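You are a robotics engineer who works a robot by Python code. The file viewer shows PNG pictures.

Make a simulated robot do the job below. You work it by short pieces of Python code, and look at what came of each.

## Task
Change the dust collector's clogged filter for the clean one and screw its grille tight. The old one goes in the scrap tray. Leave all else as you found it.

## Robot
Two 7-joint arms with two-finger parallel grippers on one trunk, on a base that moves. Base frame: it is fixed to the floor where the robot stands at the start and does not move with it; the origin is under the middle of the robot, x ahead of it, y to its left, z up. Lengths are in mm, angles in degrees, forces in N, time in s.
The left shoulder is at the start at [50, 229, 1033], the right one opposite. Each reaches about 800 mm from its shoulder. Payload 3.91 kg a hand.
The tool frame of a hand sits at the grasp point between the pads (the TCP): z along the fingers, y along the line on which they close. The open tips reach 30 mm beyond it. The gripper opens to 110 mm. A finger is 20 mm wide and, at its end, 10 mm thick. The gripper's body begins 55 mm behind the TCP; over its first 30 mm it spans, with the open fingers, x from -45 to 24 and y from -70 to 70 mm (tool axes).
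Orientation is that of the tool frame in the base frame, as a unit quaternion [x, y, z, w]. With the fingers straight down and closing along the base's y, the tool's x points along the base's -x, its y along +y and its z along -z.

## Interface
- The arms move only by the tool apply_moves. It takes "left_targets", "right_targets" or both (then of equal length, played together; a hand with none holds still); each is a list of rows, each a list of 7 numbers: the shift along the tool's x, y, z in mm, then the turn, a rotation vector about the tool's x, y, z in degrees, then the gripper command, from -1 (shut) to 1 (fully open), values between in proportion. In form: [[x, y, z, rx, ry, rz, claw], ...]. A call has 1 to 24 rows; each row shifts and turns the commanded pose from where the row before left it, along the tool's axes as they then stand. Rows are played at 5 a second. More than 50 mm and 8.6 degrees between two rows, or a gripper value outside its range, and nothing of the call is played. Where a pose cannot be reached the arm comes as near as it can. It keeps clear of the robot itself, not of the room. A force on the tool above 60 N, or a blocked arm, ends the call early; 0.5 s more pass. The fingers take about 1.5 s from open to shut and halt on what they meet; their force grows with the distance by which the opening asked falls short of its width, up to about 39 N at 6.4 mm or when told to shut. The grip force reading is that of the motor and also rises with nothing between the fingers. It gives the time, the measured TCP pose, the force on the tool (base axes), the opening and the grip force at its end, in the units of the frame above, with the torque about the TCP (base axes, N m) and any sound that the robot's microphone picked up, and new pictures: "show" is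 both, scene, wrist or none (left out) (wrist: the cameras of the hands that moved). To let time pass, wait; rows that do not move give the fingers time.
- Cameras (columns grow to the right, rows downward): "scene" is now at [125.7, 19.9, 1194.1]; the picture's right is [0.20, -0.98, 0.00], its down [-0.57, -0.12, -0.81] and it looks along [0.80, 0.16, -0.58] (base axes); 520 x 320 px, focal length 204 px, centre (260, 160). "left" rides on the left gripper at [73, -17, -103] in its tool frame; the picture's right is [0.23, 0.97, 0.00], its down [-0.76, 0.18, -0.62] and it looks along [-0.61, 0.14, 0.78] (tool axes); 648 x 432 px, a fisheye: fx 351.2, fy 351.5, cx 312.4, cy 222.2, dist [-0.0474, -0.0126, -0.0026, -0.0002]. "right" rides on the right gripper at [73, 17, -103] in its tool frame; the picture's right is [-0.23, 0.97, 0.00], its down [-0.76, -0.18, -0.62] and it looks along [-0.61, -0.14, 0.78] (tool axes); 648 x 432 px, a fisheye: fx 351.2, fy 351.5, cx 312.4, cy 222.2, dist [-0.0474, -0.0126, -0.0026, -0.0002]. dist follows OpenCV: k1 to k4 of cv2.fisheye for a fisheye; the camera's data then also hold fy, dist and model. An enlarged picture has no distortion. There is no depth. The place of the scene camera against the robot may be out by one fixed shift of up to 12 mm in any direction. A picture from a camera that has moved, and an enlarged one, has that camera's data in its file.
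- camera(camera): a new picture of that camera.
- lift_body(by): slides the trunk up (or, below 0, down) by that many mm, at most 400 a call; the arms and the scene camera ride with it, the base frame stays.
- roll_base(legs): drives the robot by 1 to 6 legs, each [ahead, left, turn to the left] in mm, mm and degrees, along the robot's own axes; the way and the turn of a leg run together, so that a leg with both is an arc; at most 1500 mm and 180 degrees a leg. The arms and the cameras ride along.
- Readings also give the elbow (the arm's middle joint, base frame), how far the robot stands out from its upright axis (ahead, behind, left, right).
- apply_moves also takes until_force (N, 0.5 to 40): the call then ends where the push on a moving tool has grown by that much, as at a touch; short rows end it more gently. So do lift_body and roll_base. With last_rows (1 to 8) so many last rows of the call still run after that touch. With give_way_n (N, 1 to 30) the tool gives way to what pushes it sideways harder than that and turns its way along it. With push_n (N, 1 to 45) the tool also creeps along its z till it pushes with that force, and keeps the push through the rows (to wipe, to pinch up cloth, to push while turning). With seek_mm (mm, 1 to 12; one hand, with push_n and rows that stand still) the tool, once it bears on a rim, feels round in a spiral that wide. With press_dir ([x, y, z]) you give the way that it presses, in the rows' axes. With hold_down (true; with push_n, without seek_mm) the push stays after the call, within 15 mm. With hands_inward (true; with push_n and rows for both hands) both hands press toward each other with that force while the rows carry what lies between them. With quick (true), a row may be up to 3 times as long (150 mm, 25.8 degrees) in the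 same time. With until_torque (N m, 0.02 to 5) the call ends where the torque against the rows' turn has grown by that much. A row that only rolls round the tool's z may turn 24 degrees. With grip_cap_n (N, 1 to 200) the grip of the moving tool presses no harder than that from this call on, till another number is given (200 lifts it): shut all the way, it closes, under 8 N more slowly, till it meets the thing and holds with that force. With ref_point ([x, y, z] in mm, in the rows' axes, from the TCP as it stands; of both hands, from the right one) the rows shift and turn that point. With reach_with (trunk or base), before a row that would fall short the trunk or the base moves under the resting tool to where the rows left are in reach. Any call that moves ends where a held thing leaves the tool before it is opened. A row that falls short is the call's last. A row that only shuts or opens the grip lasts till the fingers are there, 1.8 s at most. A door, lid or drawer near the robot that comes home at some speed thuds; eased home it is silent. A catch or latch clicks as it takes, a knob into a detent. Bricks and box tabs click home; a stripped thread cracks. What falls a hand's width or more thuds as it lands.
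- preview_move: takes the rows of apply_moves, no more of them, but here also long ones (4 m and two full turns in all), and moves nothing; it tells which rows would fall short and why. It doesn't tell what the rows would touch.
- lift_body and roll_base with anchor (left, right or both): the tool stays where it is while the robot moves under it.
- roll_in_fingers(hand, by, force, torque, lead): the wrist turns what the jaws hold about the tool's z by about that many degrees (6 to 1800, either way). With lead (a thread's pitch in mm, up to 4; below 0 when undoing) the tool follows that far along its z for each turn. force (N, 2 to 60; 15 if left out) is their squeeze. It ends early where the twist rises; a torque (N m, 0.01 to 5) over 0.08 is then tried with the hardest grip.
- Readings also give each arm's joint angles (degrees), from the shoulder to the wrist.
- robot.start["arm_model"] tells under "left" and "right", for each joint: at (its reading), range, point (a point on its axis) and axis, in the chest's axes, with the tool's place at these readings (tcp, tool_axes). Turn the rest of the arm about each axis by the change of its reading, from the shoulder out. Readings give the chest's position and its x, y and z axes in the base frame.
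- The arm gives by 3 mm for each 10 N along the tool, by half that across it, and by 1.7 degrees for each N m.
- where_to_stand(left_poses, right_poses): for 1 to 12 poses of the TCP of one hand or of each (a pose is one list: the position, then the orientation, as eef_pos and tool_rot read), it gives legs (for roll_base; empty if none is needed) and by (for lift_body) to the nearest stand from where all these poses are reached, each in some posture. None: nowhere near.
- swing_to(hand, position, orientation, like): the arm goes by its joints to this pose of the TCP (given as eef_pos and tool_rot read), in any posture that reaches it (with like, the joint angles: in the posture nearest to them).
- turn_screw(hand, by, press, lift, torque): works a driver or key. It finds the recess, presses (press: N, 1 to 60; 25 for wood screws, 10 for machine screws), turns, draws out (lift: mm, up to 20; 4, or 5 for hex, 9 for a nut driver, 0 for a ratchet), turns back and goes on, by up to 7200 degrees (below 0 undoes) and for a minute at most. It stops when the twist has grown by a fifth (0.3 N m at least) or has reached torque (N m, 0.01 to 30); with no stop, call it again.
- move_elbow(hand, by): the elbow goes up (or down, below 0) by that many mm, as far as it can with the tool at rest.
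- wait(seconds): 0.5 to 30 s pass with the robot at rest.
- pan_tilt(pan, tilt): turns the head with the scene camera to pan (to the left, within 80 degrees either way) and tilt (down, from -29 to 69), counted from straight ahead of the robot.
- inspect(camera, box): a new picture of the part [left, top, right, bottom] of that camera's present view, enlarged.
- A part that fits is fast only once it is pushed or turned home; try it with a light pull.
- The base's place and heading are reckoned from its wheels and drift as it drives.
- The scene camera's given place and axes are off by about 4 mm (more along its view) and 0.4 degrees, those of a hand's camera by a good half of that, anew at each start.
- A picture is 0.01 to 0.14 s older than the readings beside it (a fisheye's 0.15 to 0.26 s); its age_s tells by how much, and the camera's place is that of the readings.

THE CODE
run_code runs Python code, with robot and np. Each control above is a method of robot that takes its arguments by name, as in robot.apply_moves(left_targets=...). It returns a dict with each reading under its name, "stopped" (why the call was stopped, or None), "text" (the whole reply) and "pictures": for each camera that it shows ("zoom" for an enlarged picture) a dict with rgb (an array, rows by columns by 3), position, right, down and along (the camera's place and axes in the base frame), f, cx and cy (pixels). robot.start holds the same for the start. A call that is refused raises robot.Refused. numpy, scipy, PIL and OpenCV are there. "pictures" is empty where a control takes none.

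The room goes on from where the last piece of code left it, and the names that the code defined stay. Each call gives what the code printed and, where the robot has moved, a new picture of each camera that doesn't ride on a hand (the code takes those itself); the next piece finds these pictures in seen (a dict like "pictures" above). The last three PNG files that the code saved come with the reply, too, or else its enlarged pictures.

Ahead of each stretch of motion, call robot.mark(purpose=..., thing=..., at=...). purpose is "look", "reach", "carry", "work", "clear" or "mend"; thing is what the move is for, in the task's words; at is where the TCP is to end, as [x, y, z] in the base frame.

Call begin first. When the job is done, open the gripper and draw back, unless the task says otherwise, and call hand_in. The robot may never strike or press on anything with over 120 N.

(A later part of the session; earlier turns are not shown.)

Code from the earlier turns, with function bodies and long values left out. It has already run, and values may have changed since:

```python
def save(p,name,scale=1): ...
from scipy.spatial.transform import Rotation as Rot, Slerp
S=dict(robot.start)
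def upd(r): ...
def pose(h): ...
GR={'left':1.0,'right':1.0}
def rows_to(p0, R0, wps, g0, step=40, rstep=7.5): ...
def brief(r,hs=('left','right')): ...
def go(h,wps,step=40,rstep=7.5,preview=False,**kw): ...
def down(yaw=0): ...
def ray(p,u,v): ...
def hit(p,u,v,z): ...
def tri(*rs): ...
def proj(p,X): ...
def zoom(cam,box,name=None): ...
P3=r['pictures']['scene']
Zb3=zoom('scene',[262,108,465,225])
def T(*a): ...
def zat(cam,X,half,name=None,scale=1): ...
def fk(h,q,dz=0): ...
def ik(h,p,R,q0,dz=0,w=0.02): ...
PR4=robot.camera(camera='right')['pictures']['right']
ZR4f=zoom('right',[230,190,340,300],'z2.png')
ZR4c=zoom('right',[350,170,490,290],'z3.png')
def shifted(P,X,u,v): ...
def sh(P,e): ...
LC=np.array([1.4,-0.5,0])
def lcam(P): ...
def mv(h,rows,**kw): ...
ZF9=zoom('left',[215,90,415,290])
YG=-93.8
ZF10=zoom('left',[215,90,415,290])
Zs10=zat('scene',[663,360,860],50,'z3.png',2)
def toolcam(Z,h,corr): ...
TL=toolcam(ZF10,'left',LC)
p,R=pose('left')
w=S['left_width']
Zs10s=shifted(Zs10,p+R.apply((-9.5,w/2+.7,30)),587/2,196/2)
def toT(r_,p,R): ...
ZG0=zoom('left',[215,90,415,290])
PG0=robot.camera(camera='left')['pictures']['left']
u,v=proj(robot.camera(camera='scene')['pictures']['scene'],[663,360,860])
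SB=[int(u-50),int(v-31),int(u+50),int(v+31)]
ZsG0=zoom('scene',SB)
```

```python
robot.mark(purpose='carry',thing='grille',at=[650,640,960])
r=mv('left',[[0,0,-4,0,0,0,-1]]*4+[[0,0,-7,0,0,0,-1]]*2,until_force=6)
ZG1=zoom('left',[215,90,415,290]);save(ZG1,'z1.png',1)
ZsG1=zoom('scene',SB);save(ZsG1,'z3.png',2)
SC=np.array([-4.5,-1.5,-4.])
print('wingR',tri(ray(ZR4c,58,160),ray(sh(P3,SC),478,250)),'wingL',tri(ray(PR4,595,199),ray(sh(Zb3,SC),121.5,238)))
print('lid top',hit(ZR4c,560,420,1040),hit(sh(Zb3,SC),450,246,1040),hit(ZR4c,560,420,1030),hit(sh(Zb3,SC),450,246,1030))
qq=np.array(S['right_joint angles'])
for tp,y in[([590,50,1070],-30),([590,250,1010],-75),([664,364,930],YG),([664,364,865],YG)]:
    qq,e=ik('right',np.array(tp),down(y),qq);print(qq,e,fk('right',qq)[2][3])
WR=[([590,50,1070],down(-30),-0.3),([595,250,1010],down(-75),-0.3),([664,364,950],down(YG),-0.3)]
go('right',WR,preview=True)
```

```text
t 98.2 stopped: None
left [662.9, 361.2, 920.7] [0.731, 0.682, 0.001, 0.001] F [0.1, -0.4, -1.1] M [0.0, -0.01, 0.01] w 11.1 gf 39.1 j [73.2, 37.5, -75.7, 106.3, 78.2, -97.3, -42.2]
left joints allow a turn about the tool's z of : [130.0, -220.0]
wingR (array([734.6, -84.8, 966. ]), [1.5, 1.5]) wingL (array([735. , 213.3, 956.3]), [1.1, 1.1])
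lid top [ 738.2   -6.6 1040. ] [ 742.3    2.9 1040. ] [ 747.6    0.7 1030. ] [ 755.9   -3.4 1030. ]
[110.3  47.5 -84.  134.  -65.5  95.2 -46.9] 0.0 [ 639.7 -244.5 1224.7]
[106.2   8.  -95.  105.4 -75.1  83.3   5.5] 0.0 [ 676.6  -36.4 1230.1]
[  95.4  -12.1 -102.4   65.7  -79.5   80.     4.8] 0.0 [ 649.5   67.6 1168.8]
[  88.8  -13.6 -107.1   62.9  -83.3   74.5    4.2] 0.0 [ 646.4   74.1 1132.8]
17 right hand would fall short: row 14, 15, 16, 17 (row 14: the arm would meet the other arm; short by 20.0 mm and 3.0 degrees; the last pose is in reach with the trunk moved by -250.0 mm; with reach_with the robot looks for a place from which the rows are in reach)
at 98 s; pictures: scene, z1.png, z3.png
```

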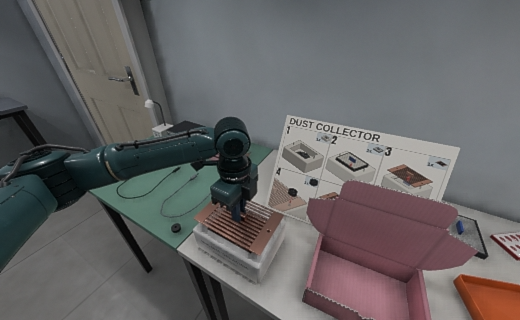

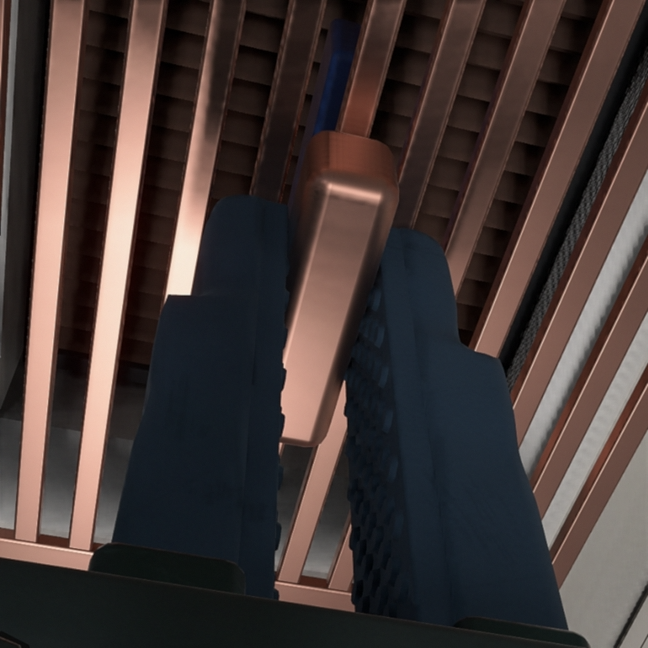

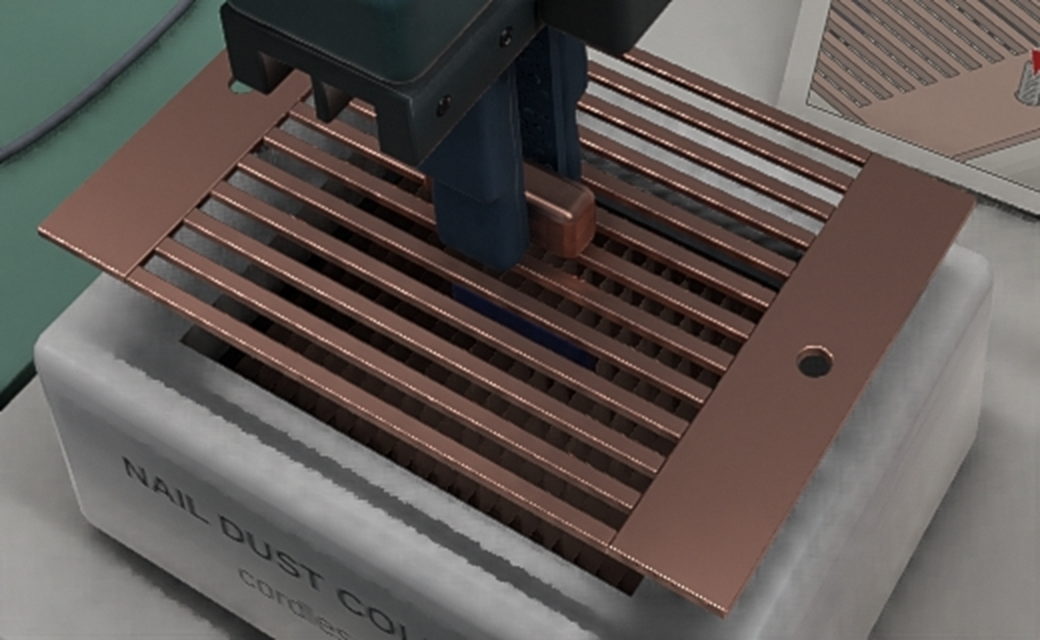

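```python
GRP1=pose('left')
rr,g=rows_to(*pose('right'),WR,GR['right'])
LROW=[29,0,-1.0,0,0,0,-1]
lr=[LROW]*10+[[0,0,0,0,0,0,-1]]*(len(rr)-10)
pr=robot.preview_move(left_targets=lr,right_targets=rr);print(pr['text'])
if 'every row' in pr['text']:
    robot.mark(purpose='reach',thing='clogged filter',at=[664,364,865])
    r=upd(robot.apply_moves(left_targets=lr,right_targets=rr));GR['right']=g;brief(r);print(r['right_elbow'],r['chest position'])
    PR11=robot.camera(camera='right')['pictures']['right'];save(PR11,'right.png',2)
    Zs11=zoom('scene',SB);save(Zs11,'z3.png',2)
    ZR11=zoom('right',[190,20,440,270]);save(ZR11,'z1.png',2)
```

```text
every row is in reach
t 102.1 stopped: None
left [682.3, 653.2, 931.0] [0.731, 0.682, 0.001, 0.001] F [-0.5, -0.3, -1.4] M [0.02, 0.02, -0.01] w 11.1 gf 39.4 j [76.0, 56.1, -72.5, 73.3, 80.9, -93.2, -92.8]
right [662.3, 364.8, 949.7] [0.728, 0.685, -0.001, 0.001] F [0.3, 0.7, -0.9] M [-0.01, 0.02, 0.02] w 38.4 gf 0.0 j [96.3, -12.1, -99.7, 65.6, -79.7, 82.8, 4.8]
left joints allow a turn about the tool's z of : [80.0, -260.0]
right joints allow a turn about the tool's z of : [170.0, -170.0]
[647.0, 69.3, 1177.1] [276.2, 119.4, 1145.2]
at 102 s; pictures: scene, right.png, z3.png, z1.png
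```

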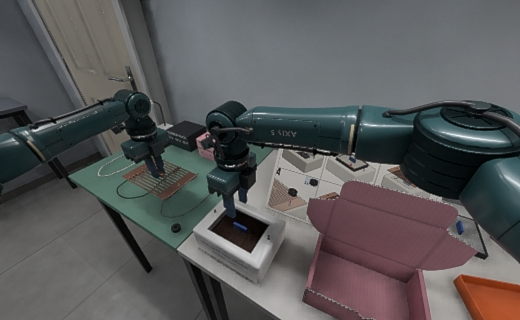

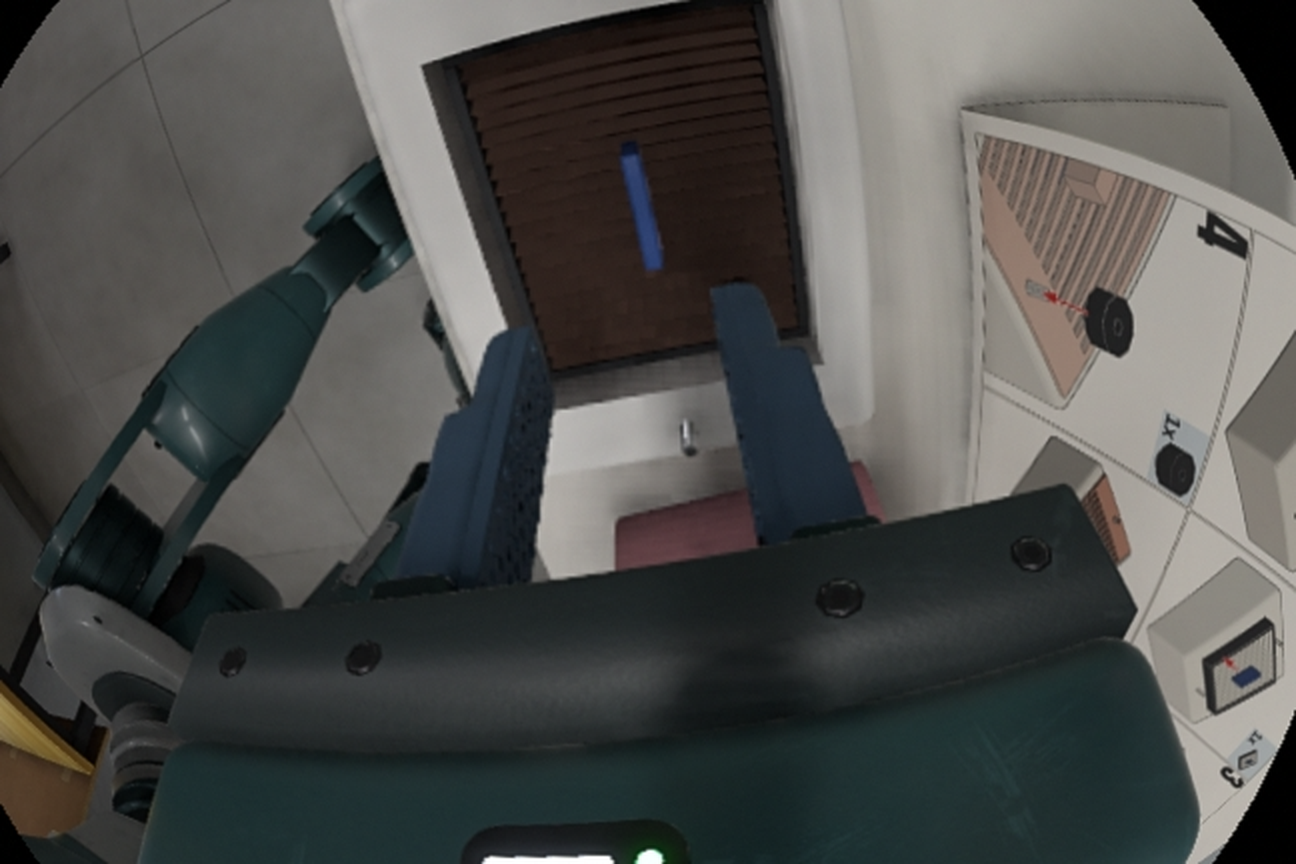

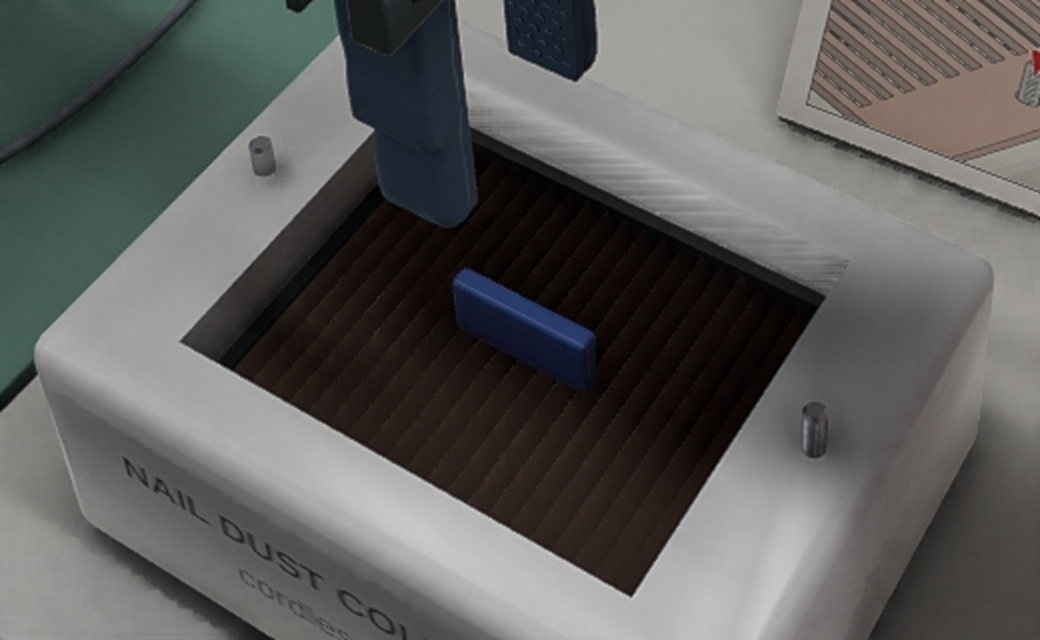

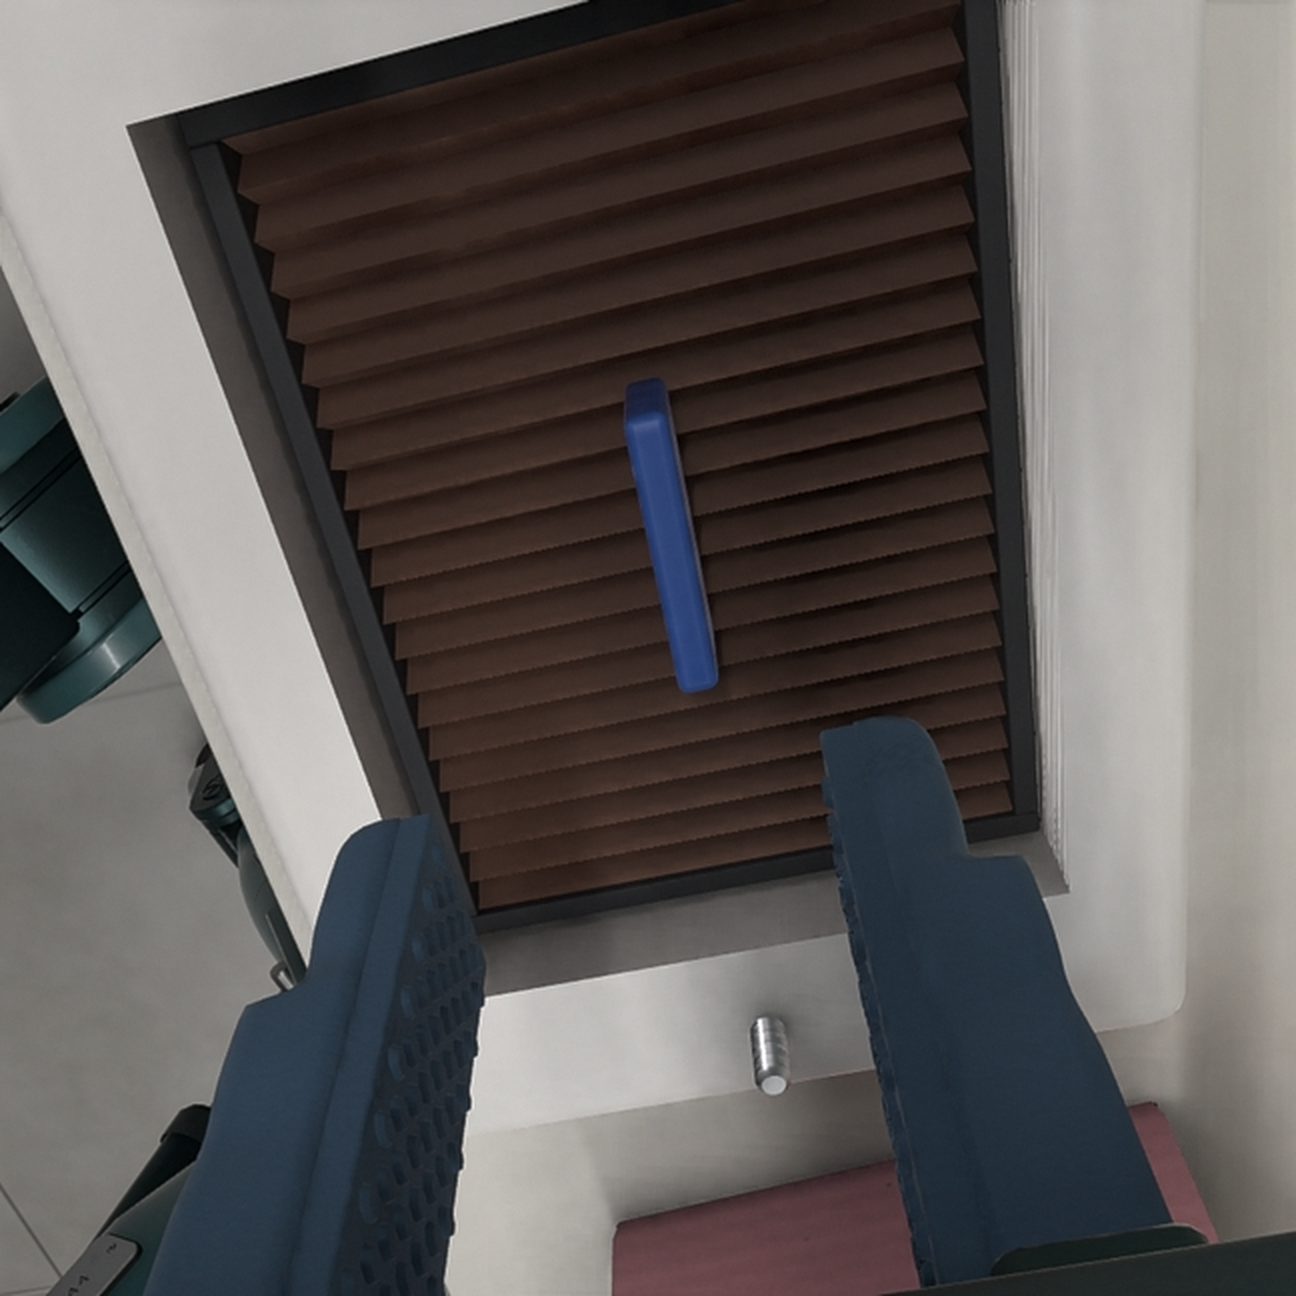

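```python
p,R=pose('right');w=S['right_width']
TR=toolcam(ZR11,'right',np.zeros(3))
tips=[hit(TR,u/2,v/2,30) for u,v in[(430,814),(820,733),(487,968)]];print('tips',tips,w)
RC=np.array([-(tips[0][0]+tips[2][0])/2,-(tips[0][1]+tips[1][1])/2,0]);print(RC)
TR=toolcam(ZR11,'right',RC)
Zs11s=shifted(Zs11,p+R.apply((-9.5,w/2+.7,30)),576/2,81/2)
for n,a,b in[('FLwell',(127,126),(180,342)),('BRwell',(1070,892),(849,260)),('studtop',(773,1084),(814,408)),('tabL',(645,425),(466,273)),('tabR',(697,685),(587,336)),('tabLb',(646,381),(462,322))]:
    X,e=tri(ray(TR,a[0]/2,a[1]/2),toT(ray(Zs11s,b[0]/2,b[1]/2),p,R));print(n,X,p+R.apply(X),e)
print([hit(Zs11s,u/2,v/2,856) for u,v in[(180,342),(633,597),(849,260)]])
```

```text
tips [array([  6.1, -19.7,  30. ]), array([ 5.9, 20.2, 30. ]), array([-13.4, -19.5,  30. ])] 38.4
[ 3.7 -0.3  0. ]
shift [-5.5 -2.4 -5.4]
FLwell [ 69.  -47.4 104.4] [619.2 436.3 845.1] [0.7, 0.7]
BRwell [-65.6  57.8 104.4] [716.  295.5 845.5] [0.5, 0.5]
studtop [-82.6   4.8  89.1] [662.1 281.9 860.8] [1.0, 1.0]
tabL [ 20.6   6.  106.6] [669.5 384.6 843.1] [0.6, 0.6]
tabR [-17.5   5.4 106.6] [666.6 346.7 843.2] [0.7, 0.7]
tabLb [ 21.9   5.5 126.8] [669.1 386.  822.8] [0.6, 0.6]
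[array([613.3, 430.5, 856. ]), array([605.1, 299. , 856. ]), array([709. , 292.4, 856. ])]
at 102 s; pictures: none, as the robot has not moved
```

```python
mv('right',[[0.8,1.9,22,0,0,0,-0.5]]*3)
RB=[210,90,410,290]
Zs12=zoom('scene',SB);save(Zs12,'z3.png',2)
ZR12=zoom('right',[190,20,440,270]);save(ZR12,'z1.png',2)
```

```text
t 103.1 stopped: None
right [669.7, 365.0, 883.9] [0.728, 0.685, -0.001, 0.001] F [-0.9, 0.0, -0.5] M [-0.01, -0.01, 0.0] w 27.0 gf 0.0 j [89.5, -13.4, -104.4, 61.9, -83.6, 77.3, 2.8]
right joints allow a turn about the tool's z of : [170.0, -170.0]
at 103 s; pictures: scene, z3.png, z1.png
```

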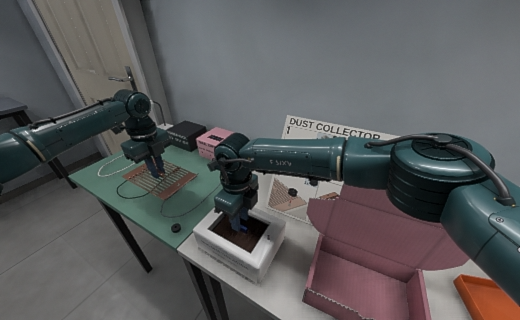

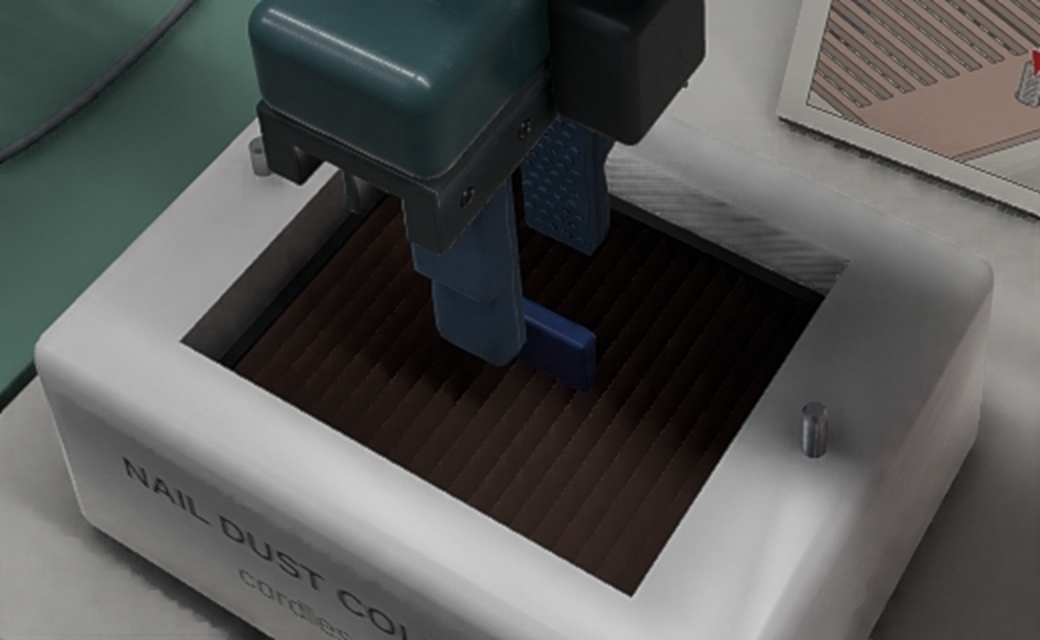

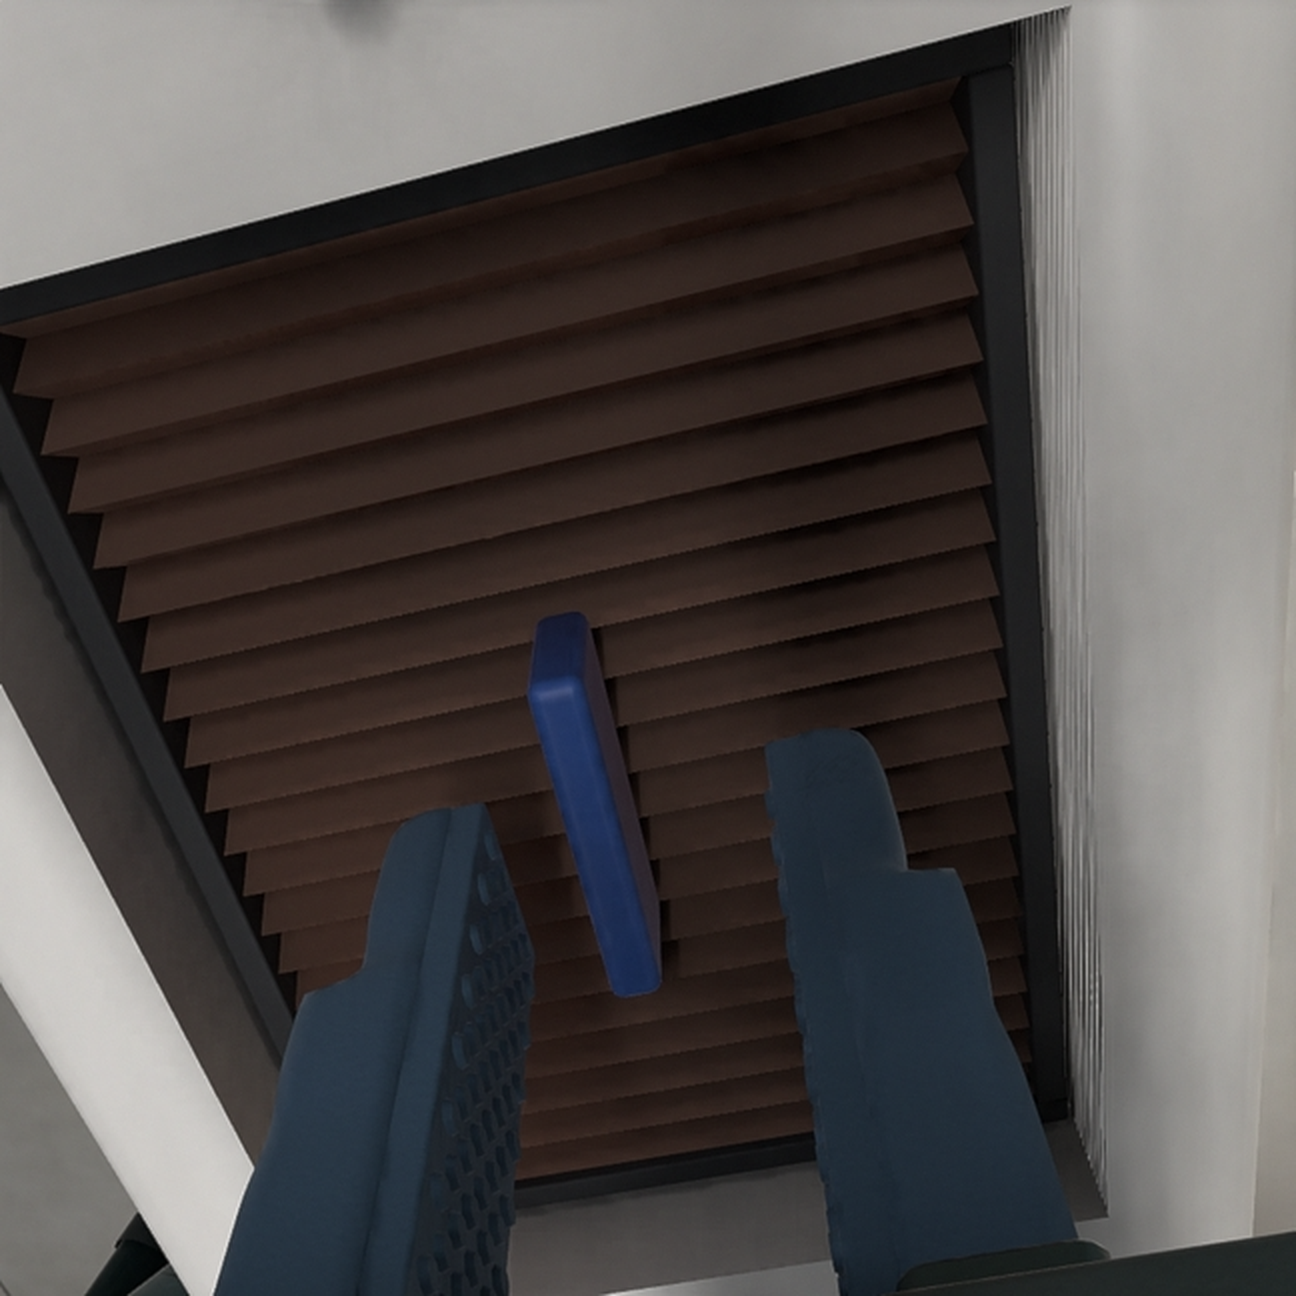

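```python
p,R=pose('right');w=S['right_width']
TR0=sh(TR,-np.array([2.4,5.7,66]))
Zs12s=shifted(Zs12,p+R.apply((-9.5,w/2+.7,30)),589/2,256/2)
for n,a,b,c in[('BRwell',(1108,1216),(849,260),(1070,892)),('tabR',(636,988),(587,336),(697,685)),('tabL',(556,690),(466,273),(645,425)),('tabLb',(562,614),(462,322),(646,381)),('frameBR',(1071,1117),(849,260),(1040,830))]:
    X,e=tri(ray(TR,a[0]/2,a[1]/2),toT(ray(Zs12s,b[0]/2,b[1]/2),p,R));print(n,X,p+R.apply(X),e,'| self',tri(ray(TR,a[0]/2,a[1]/2),ray(TR0,c[0]/2,c[1]/2)))
for z in(30,33,36):print([hit(TR,u/2,v/2,z) for u,v in[(1070,6),(1108,1216),(556,690),(636,988)]])
```

```text
shift [-5.  -2.1 -4.1]
BRwell [-67.4  46.9  32.7] [712.4 294.8 851.4] [1.2, 1.2] | self (array([-57.8,  46.4,  24.2]), [2.4, 2.4])
tabR [-19.9  -4.5  34.6] [664.  345.3 849.4] [0.9, 0.9] | self (array([-8.9, -1.1, 18.5]), [1.7, 1.7])
tabL [17.5 -4.1 34.1] [666.6 382.6 849.7] [0.7, 0.7] | self (array([27.5,  0.3, 10.1]), [1.4, 1.4])
tabLb [18.5 -5.1 53.3] [665.7 383.6 830.6] [0.5, 0.5] | self (array([29.6,  0.9, 20.3]), [1.4, 1.4])
frameBR [-63.   49.2  43.5] [715.  299.  840.6] [5.8, 5.8] | self (array([-56.2,  45.7,  40.8]), [2.2, 2.2])
[array([62.7, 46.4, 30. ]), array([-63.6,  45.2,  30. ]), array([19.8, -4. , 30. ]), array([-16.1,  -4.5,  30. ])]
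[array([62.4, 47. , 33. ]), array([-66.8,  45.8,  33. ]), array([18.5, -4.5, 33. ]), array([-18.2,  -4.9,  33. ])]
[array([62.1, 47.7, 36. ]), array([-70. ,  46.5,  36. ]), array([17.2, -5. , 36. ]), array([-20.3,  -5.4,  36. ])]
at 103 s; pictures: none, as the robot has not moved
```

```python
r=upd(robot.wait(seconds=0.5));brief(r,('right',))
Zs13=zoom('scene',SB);save(Zs13,'z3.png',2)
ZR13=zoom('right',[190,20,440,270]);save(ZR13,'z1.png',2)
print(ZR12['position'],ZR13['position'],ZR11['position'],ZR12['age_s'],ZR13['age_s'])
for Z in(ZR11,ZR12,ZR13):print(Z['f'],Z['cx'],Z['cy'],Z['along'].tolist(),Z['right'].tolist())
```

```text
t 103.6 stopped: None
right [669.3, 364.6, 883.9] [0.728, 0.685, 0.0, 0.002] F [0.3, -0.2, -0.4] M [-0.01, 0.03, 0.02] w 27.0 gf 0.1 j [89.5, -13.3, -104.5, 62.2, -83.7, 77.3, 3.0]
left_mean force : [0.11, -0.04, -1.03]
right_mean force : [0.35, -0.23, 0.16]
[692.4 438.6 986. ] [692.  438.2 986.1] [ 684.2  438.8 1054.2] 0.238 0.248
739.3 316.2 533.1 [-0.1776, -0.6007, -0.7795] [0.9582, -0.2861, 0.0022]
739.3 316.2 533.1 [-0.1772, -0.5994, -0.7806] [0.9584, -0.2853, 0.0015]
739.3 316.2 533.1 [-0.1764, -0.599, -0.7811] [0.9584, -0.2855, 0.0025]
at 104 s; pictures: scene, z3.png, z1.png
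```

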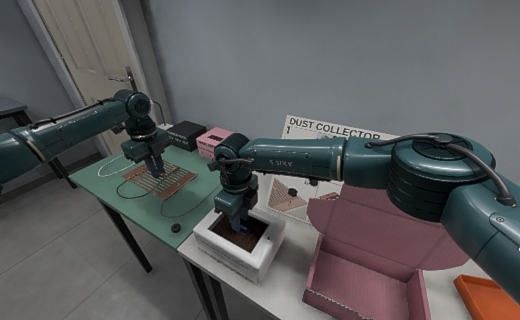

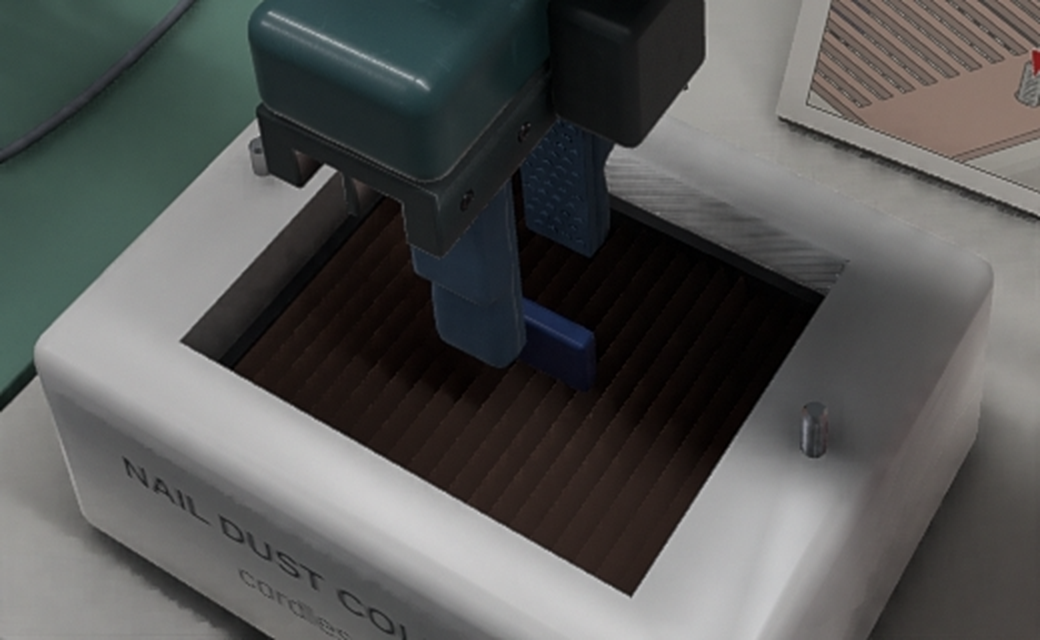

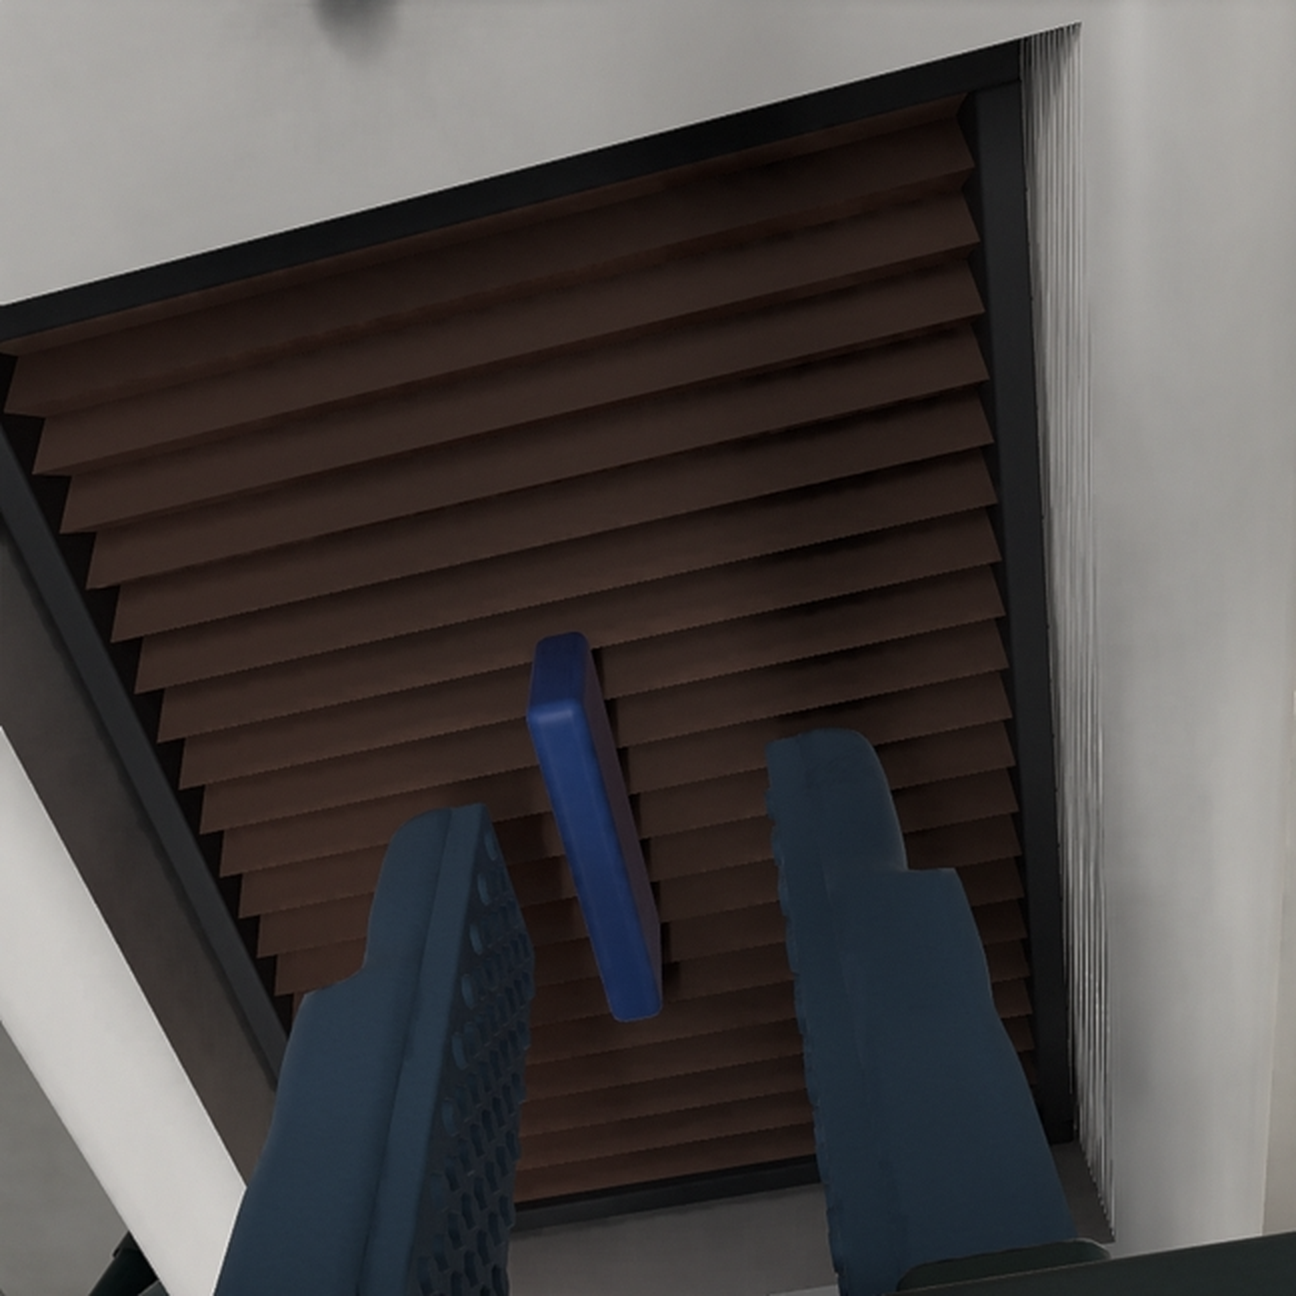

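```python
p,R=pose('right');w=S['right_width']
Zs13s=shifted(Zs13,p+R.apply((-9.5,w/2+.7,30)),589/2,258/2)
for n,a,b in[('BRwell',(1113,1241),(849,260)),('tabR',(637,1013),(587,336)),('tabL',(555,712),(466,273)),('tabLb',(562,633),(462,322))]:
    X,e=tri(ray(TR,a[0]/2,a[1]/2),toT(ray(Zs13s,b[0]/2,b[1]/2),p,R));print(n,X,p+R.apply(X),e)
for z in(26,28,30,32):print([hit(TR,u/2,v/2,z) for u,v in[(1080,22),(1113,1241),(555,712),(637,1013)]])
```

```text
shift [-4.8 -2.1 -4. ]
BRwell [-68.2  46.   29.6] [711.2 293.6 854.7] [0.5, 0.5]
tabR [-21.   -5.1  31.7] [663.  343.9 852.2] [0.4, 0.4]
tabL [16.5 -4.7 31.8] [665.7 381.3 852.1] [0.4, 0.4]
tabLb [17.5 -5.6 51. ] [664.9 382.3 832.9] [0.8, 0.8]
[array([62. , 46.1, 26. ]), array([-63.9,  44.8,  26. ]), array([19.4, -4.1, 26. ]), array([-16.5,  -4.5,  26. ])]
[array([61.8, 46.6, 28. ]), array([-66.1,  45.2,  28. ]), array([18.5, -4.4, 28. ]), array([-18. ,  -4.8,  28. ])]
[array([61.6, 47.1, 30. ]), array([-68.3,  45.7,  30. ]), array([17.6, -4.7, 30. ]), array([-19.4,  -5.1,  30. ])]
[array([61.3, 47.5, 32. ]), array([-70.5,  46.1,  32. ]), array([16.7, -5. , 32. ]), array([-20.9,  -5.5,  32. ])]
at 104 s; pictures: none, as the robot has not moved
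```

```python
mv('right',[[-0.8,-1.63,4.5,0,0,0.2,-0.55]]*3+[[0,0,0,0,0,0,-1]])
FP=pose('right');RB=[190,20,440,270]
Zs14=zoom('scene',SB);save(Zs14,'z3.png',2)
ZR14=zoom('right',RB);save(ZR14,'z1.png',2)
PR14=robot.camera(camera='right')['pictures']['right'];save(PR14,'right.png',2)
```

```text
t 105.2 stopped: None
right [664.6, 364.8, 872.0] [0.734, 0.679, -0.001, 0.002] F [0.0, 0.9, -0.4] M [0.03, -0.01, -0.03] w 5.0 gf 39.6 j [88.3, -13.5, -105.5, 62.8, -84.6, 76.1, 5.0]
right joints allow a turn about the tool's z of : [170.0, -170.0]
at 105 s; pictures: scene, z3.png, z1.png, right.png
```

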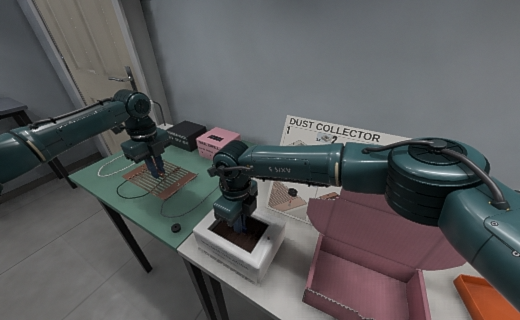

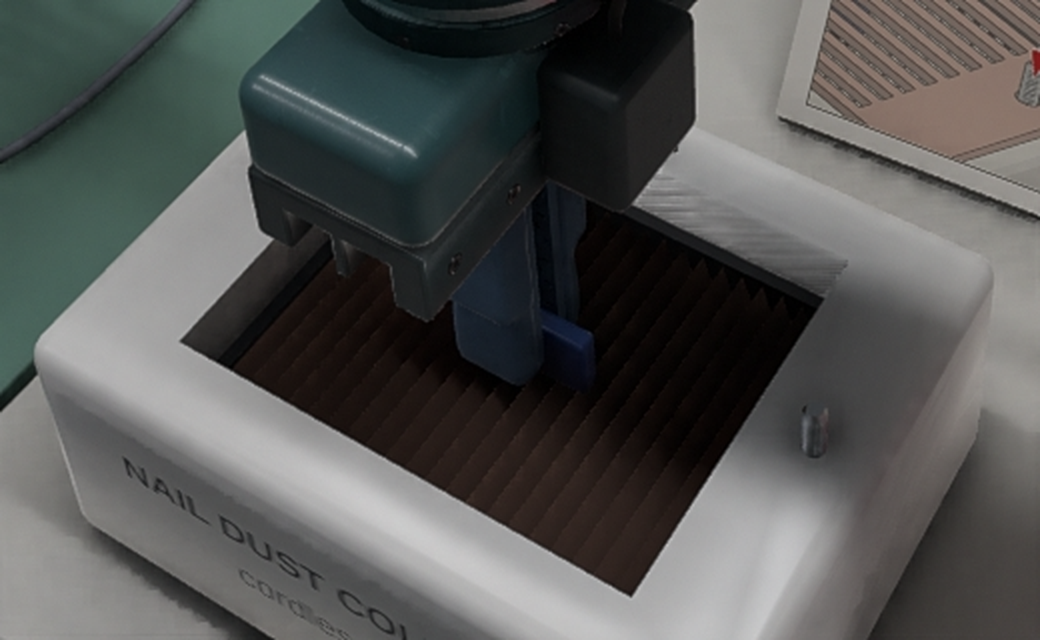

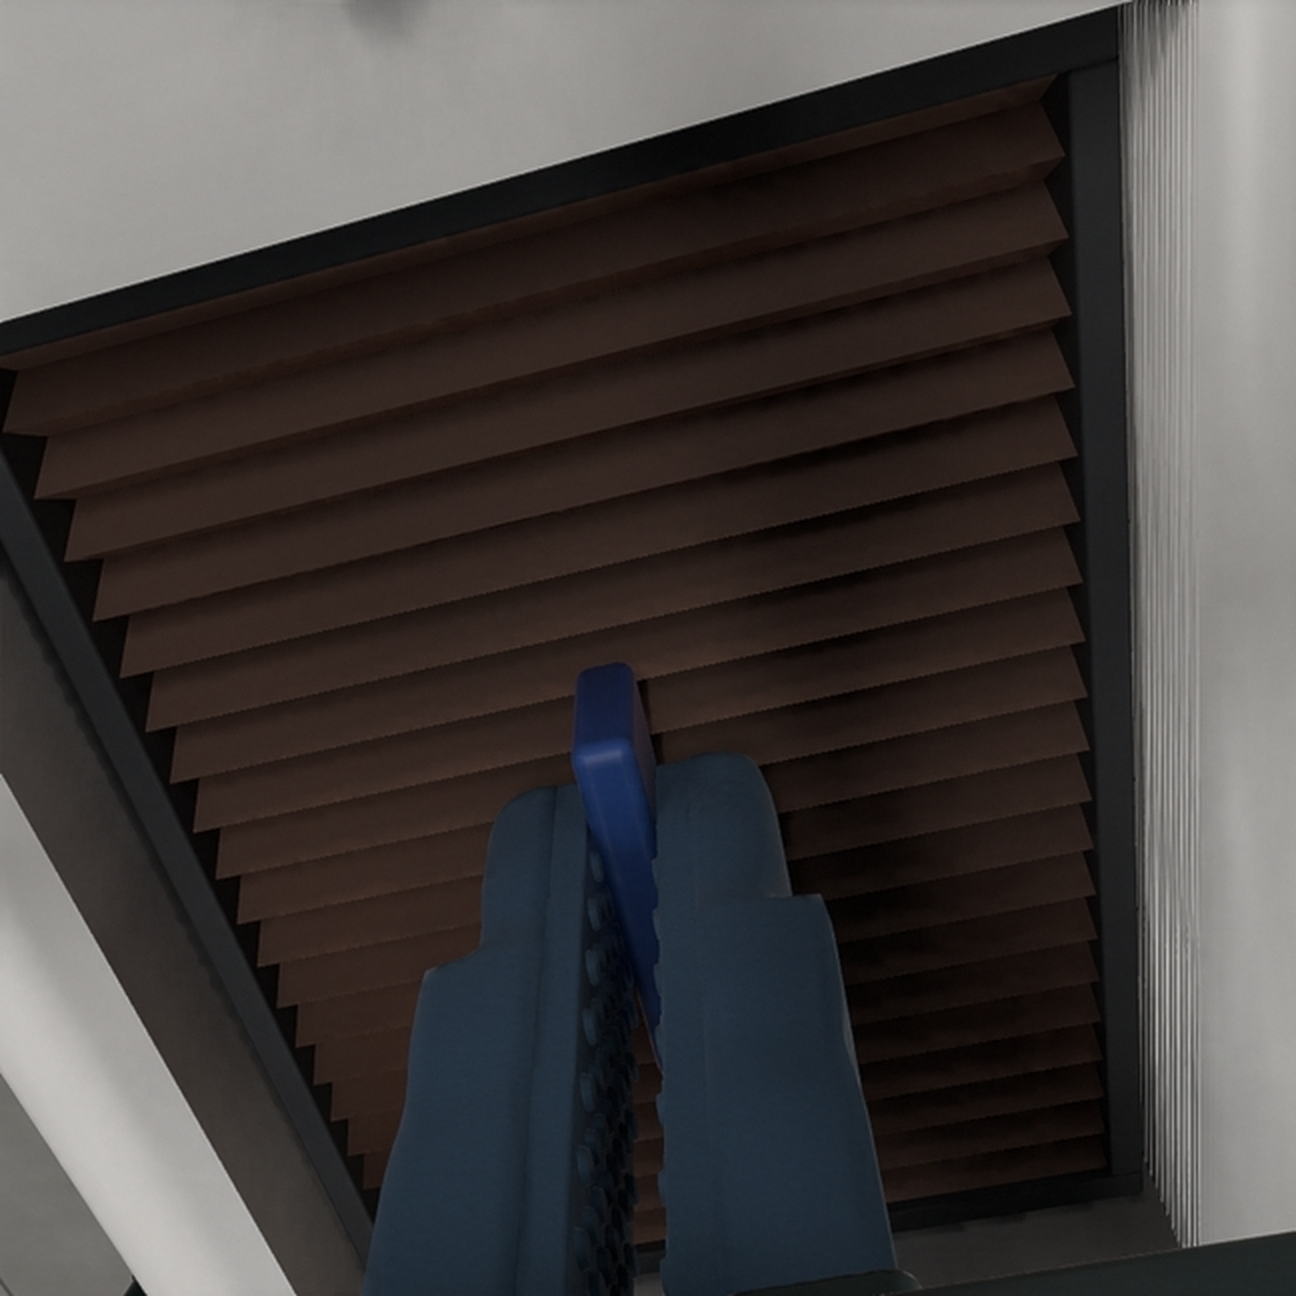

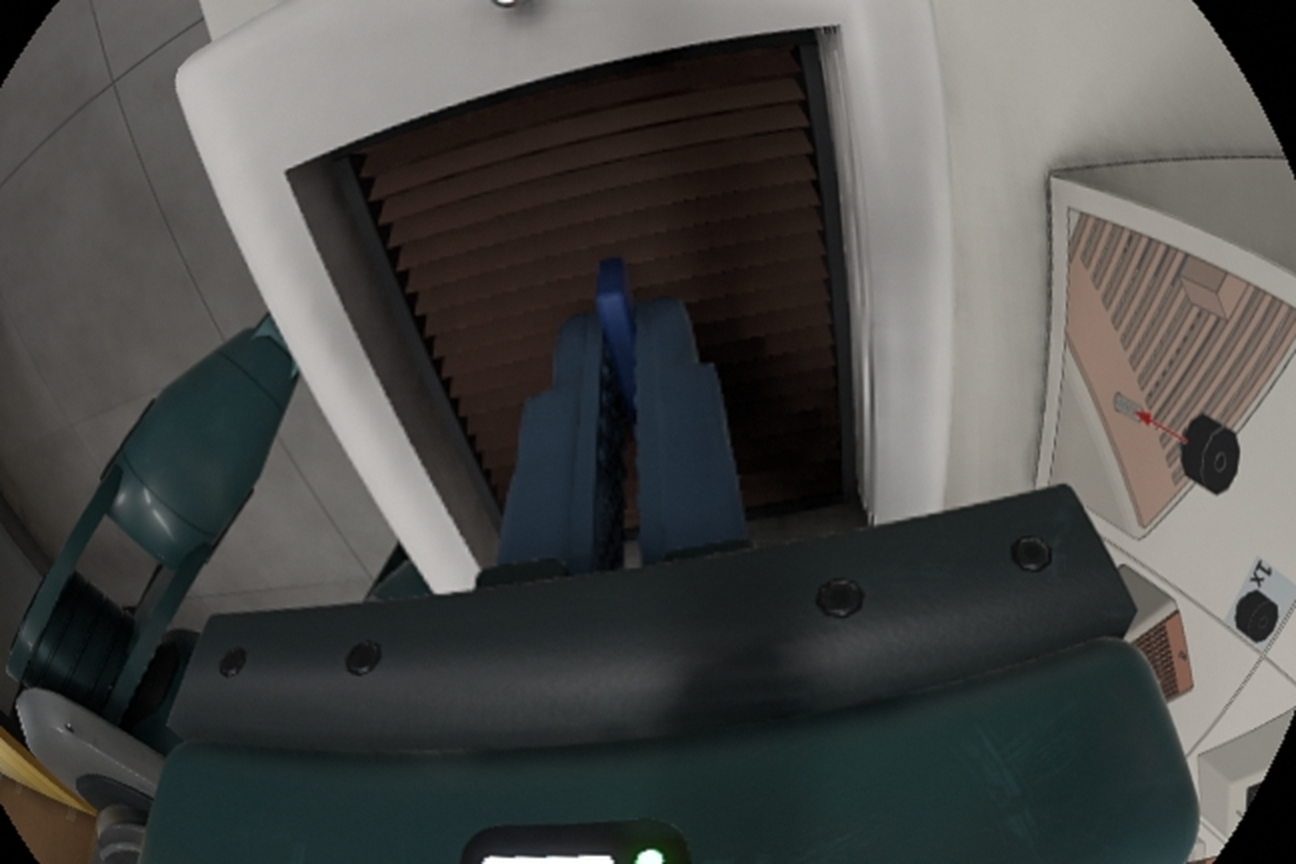

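```python
robot.mark(purpose='carry',thing='clogged filter',at=[760,-237,836])
mv('right',[[0,0,-5,0,0,0,-1]]*9,until_force=8)
upd(robot.wait(seconds=0.5))
FP1=pose('right')
Zs15=zoom('scene',SB);save(Zs15,'z3.png',2)
ZR15=zoom('right',RB)
PR15=robot.camera(camera='right')['pictures']['right'];save(PR15,'right.png',2)
R4=Rot.from_quat([-0.127,0.992,0,0]);PR4c=sh(PR4,R4.apply(RC));ZR4fc=sh(ZR4f,R4.apply(RC))
TC=np.array([hit(PR4c,u/2,v/2,812) for u,v in[(301,197),(568,105),(624,329),(390,380)]]);print(TC,TC.mean(0),np.degrees(np.arctan2(*(TC[1]-TC[0])[[1,0]])))
FC=np.array([hit(ZR4fc,u,v,800) for u,v in[(135,152),(519,181),(474,506),(140,484)]]);print(FC,FC.mean(0),np.degrees(np.arctan2(*(FC[2]+FC[3]-FC[0]-FC[1])[[1,0]])),np.linalg.norm(FC-np.roll(FC,1,0),axis=1))
print([hit(ZR4fc,u,v,782) for u,v in[(143,113),(517,143)]])
```

```text
t 107.4 stopped: None
right [664.5, 364.3, 915.1] [0.734, 0.679, -0.001, 0.002] F [0.0, 0.4, -0.7] M [-0.01, 0.01, -0.02] w 5.0 gf 38.8 j [92.8, -12.4, -102.2, 64.9, -82.1, 79.9, 5.5]
right joints allow a turn about the tool's z of : [170.0, -170.0]
[[ 696.4 -336.6  812. ]
 [ 647.4 -164.   812. ]
 [ 795.4 -128.   812. ]
 [ 837.9 -293.   812. ]] [ 744.3 -230.4  812. ] 105.85925712990932
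[[ 891.8 -216.5  800. ]
 [ 898.4 -116.1  800. ]
 [1024.2 -124.7  800. ]
 [1017.6 -225.1  800. ]] [ 958.  -170.6  800. ] -3.9151166385909386 [126.1 100.6 126.1 100.6]
[array([ 892.5, -216.9,  782. ]), array([ 899.5, -116.4,  782. ])]
at 108 s; pictures: scene, z3.png, right.png
```

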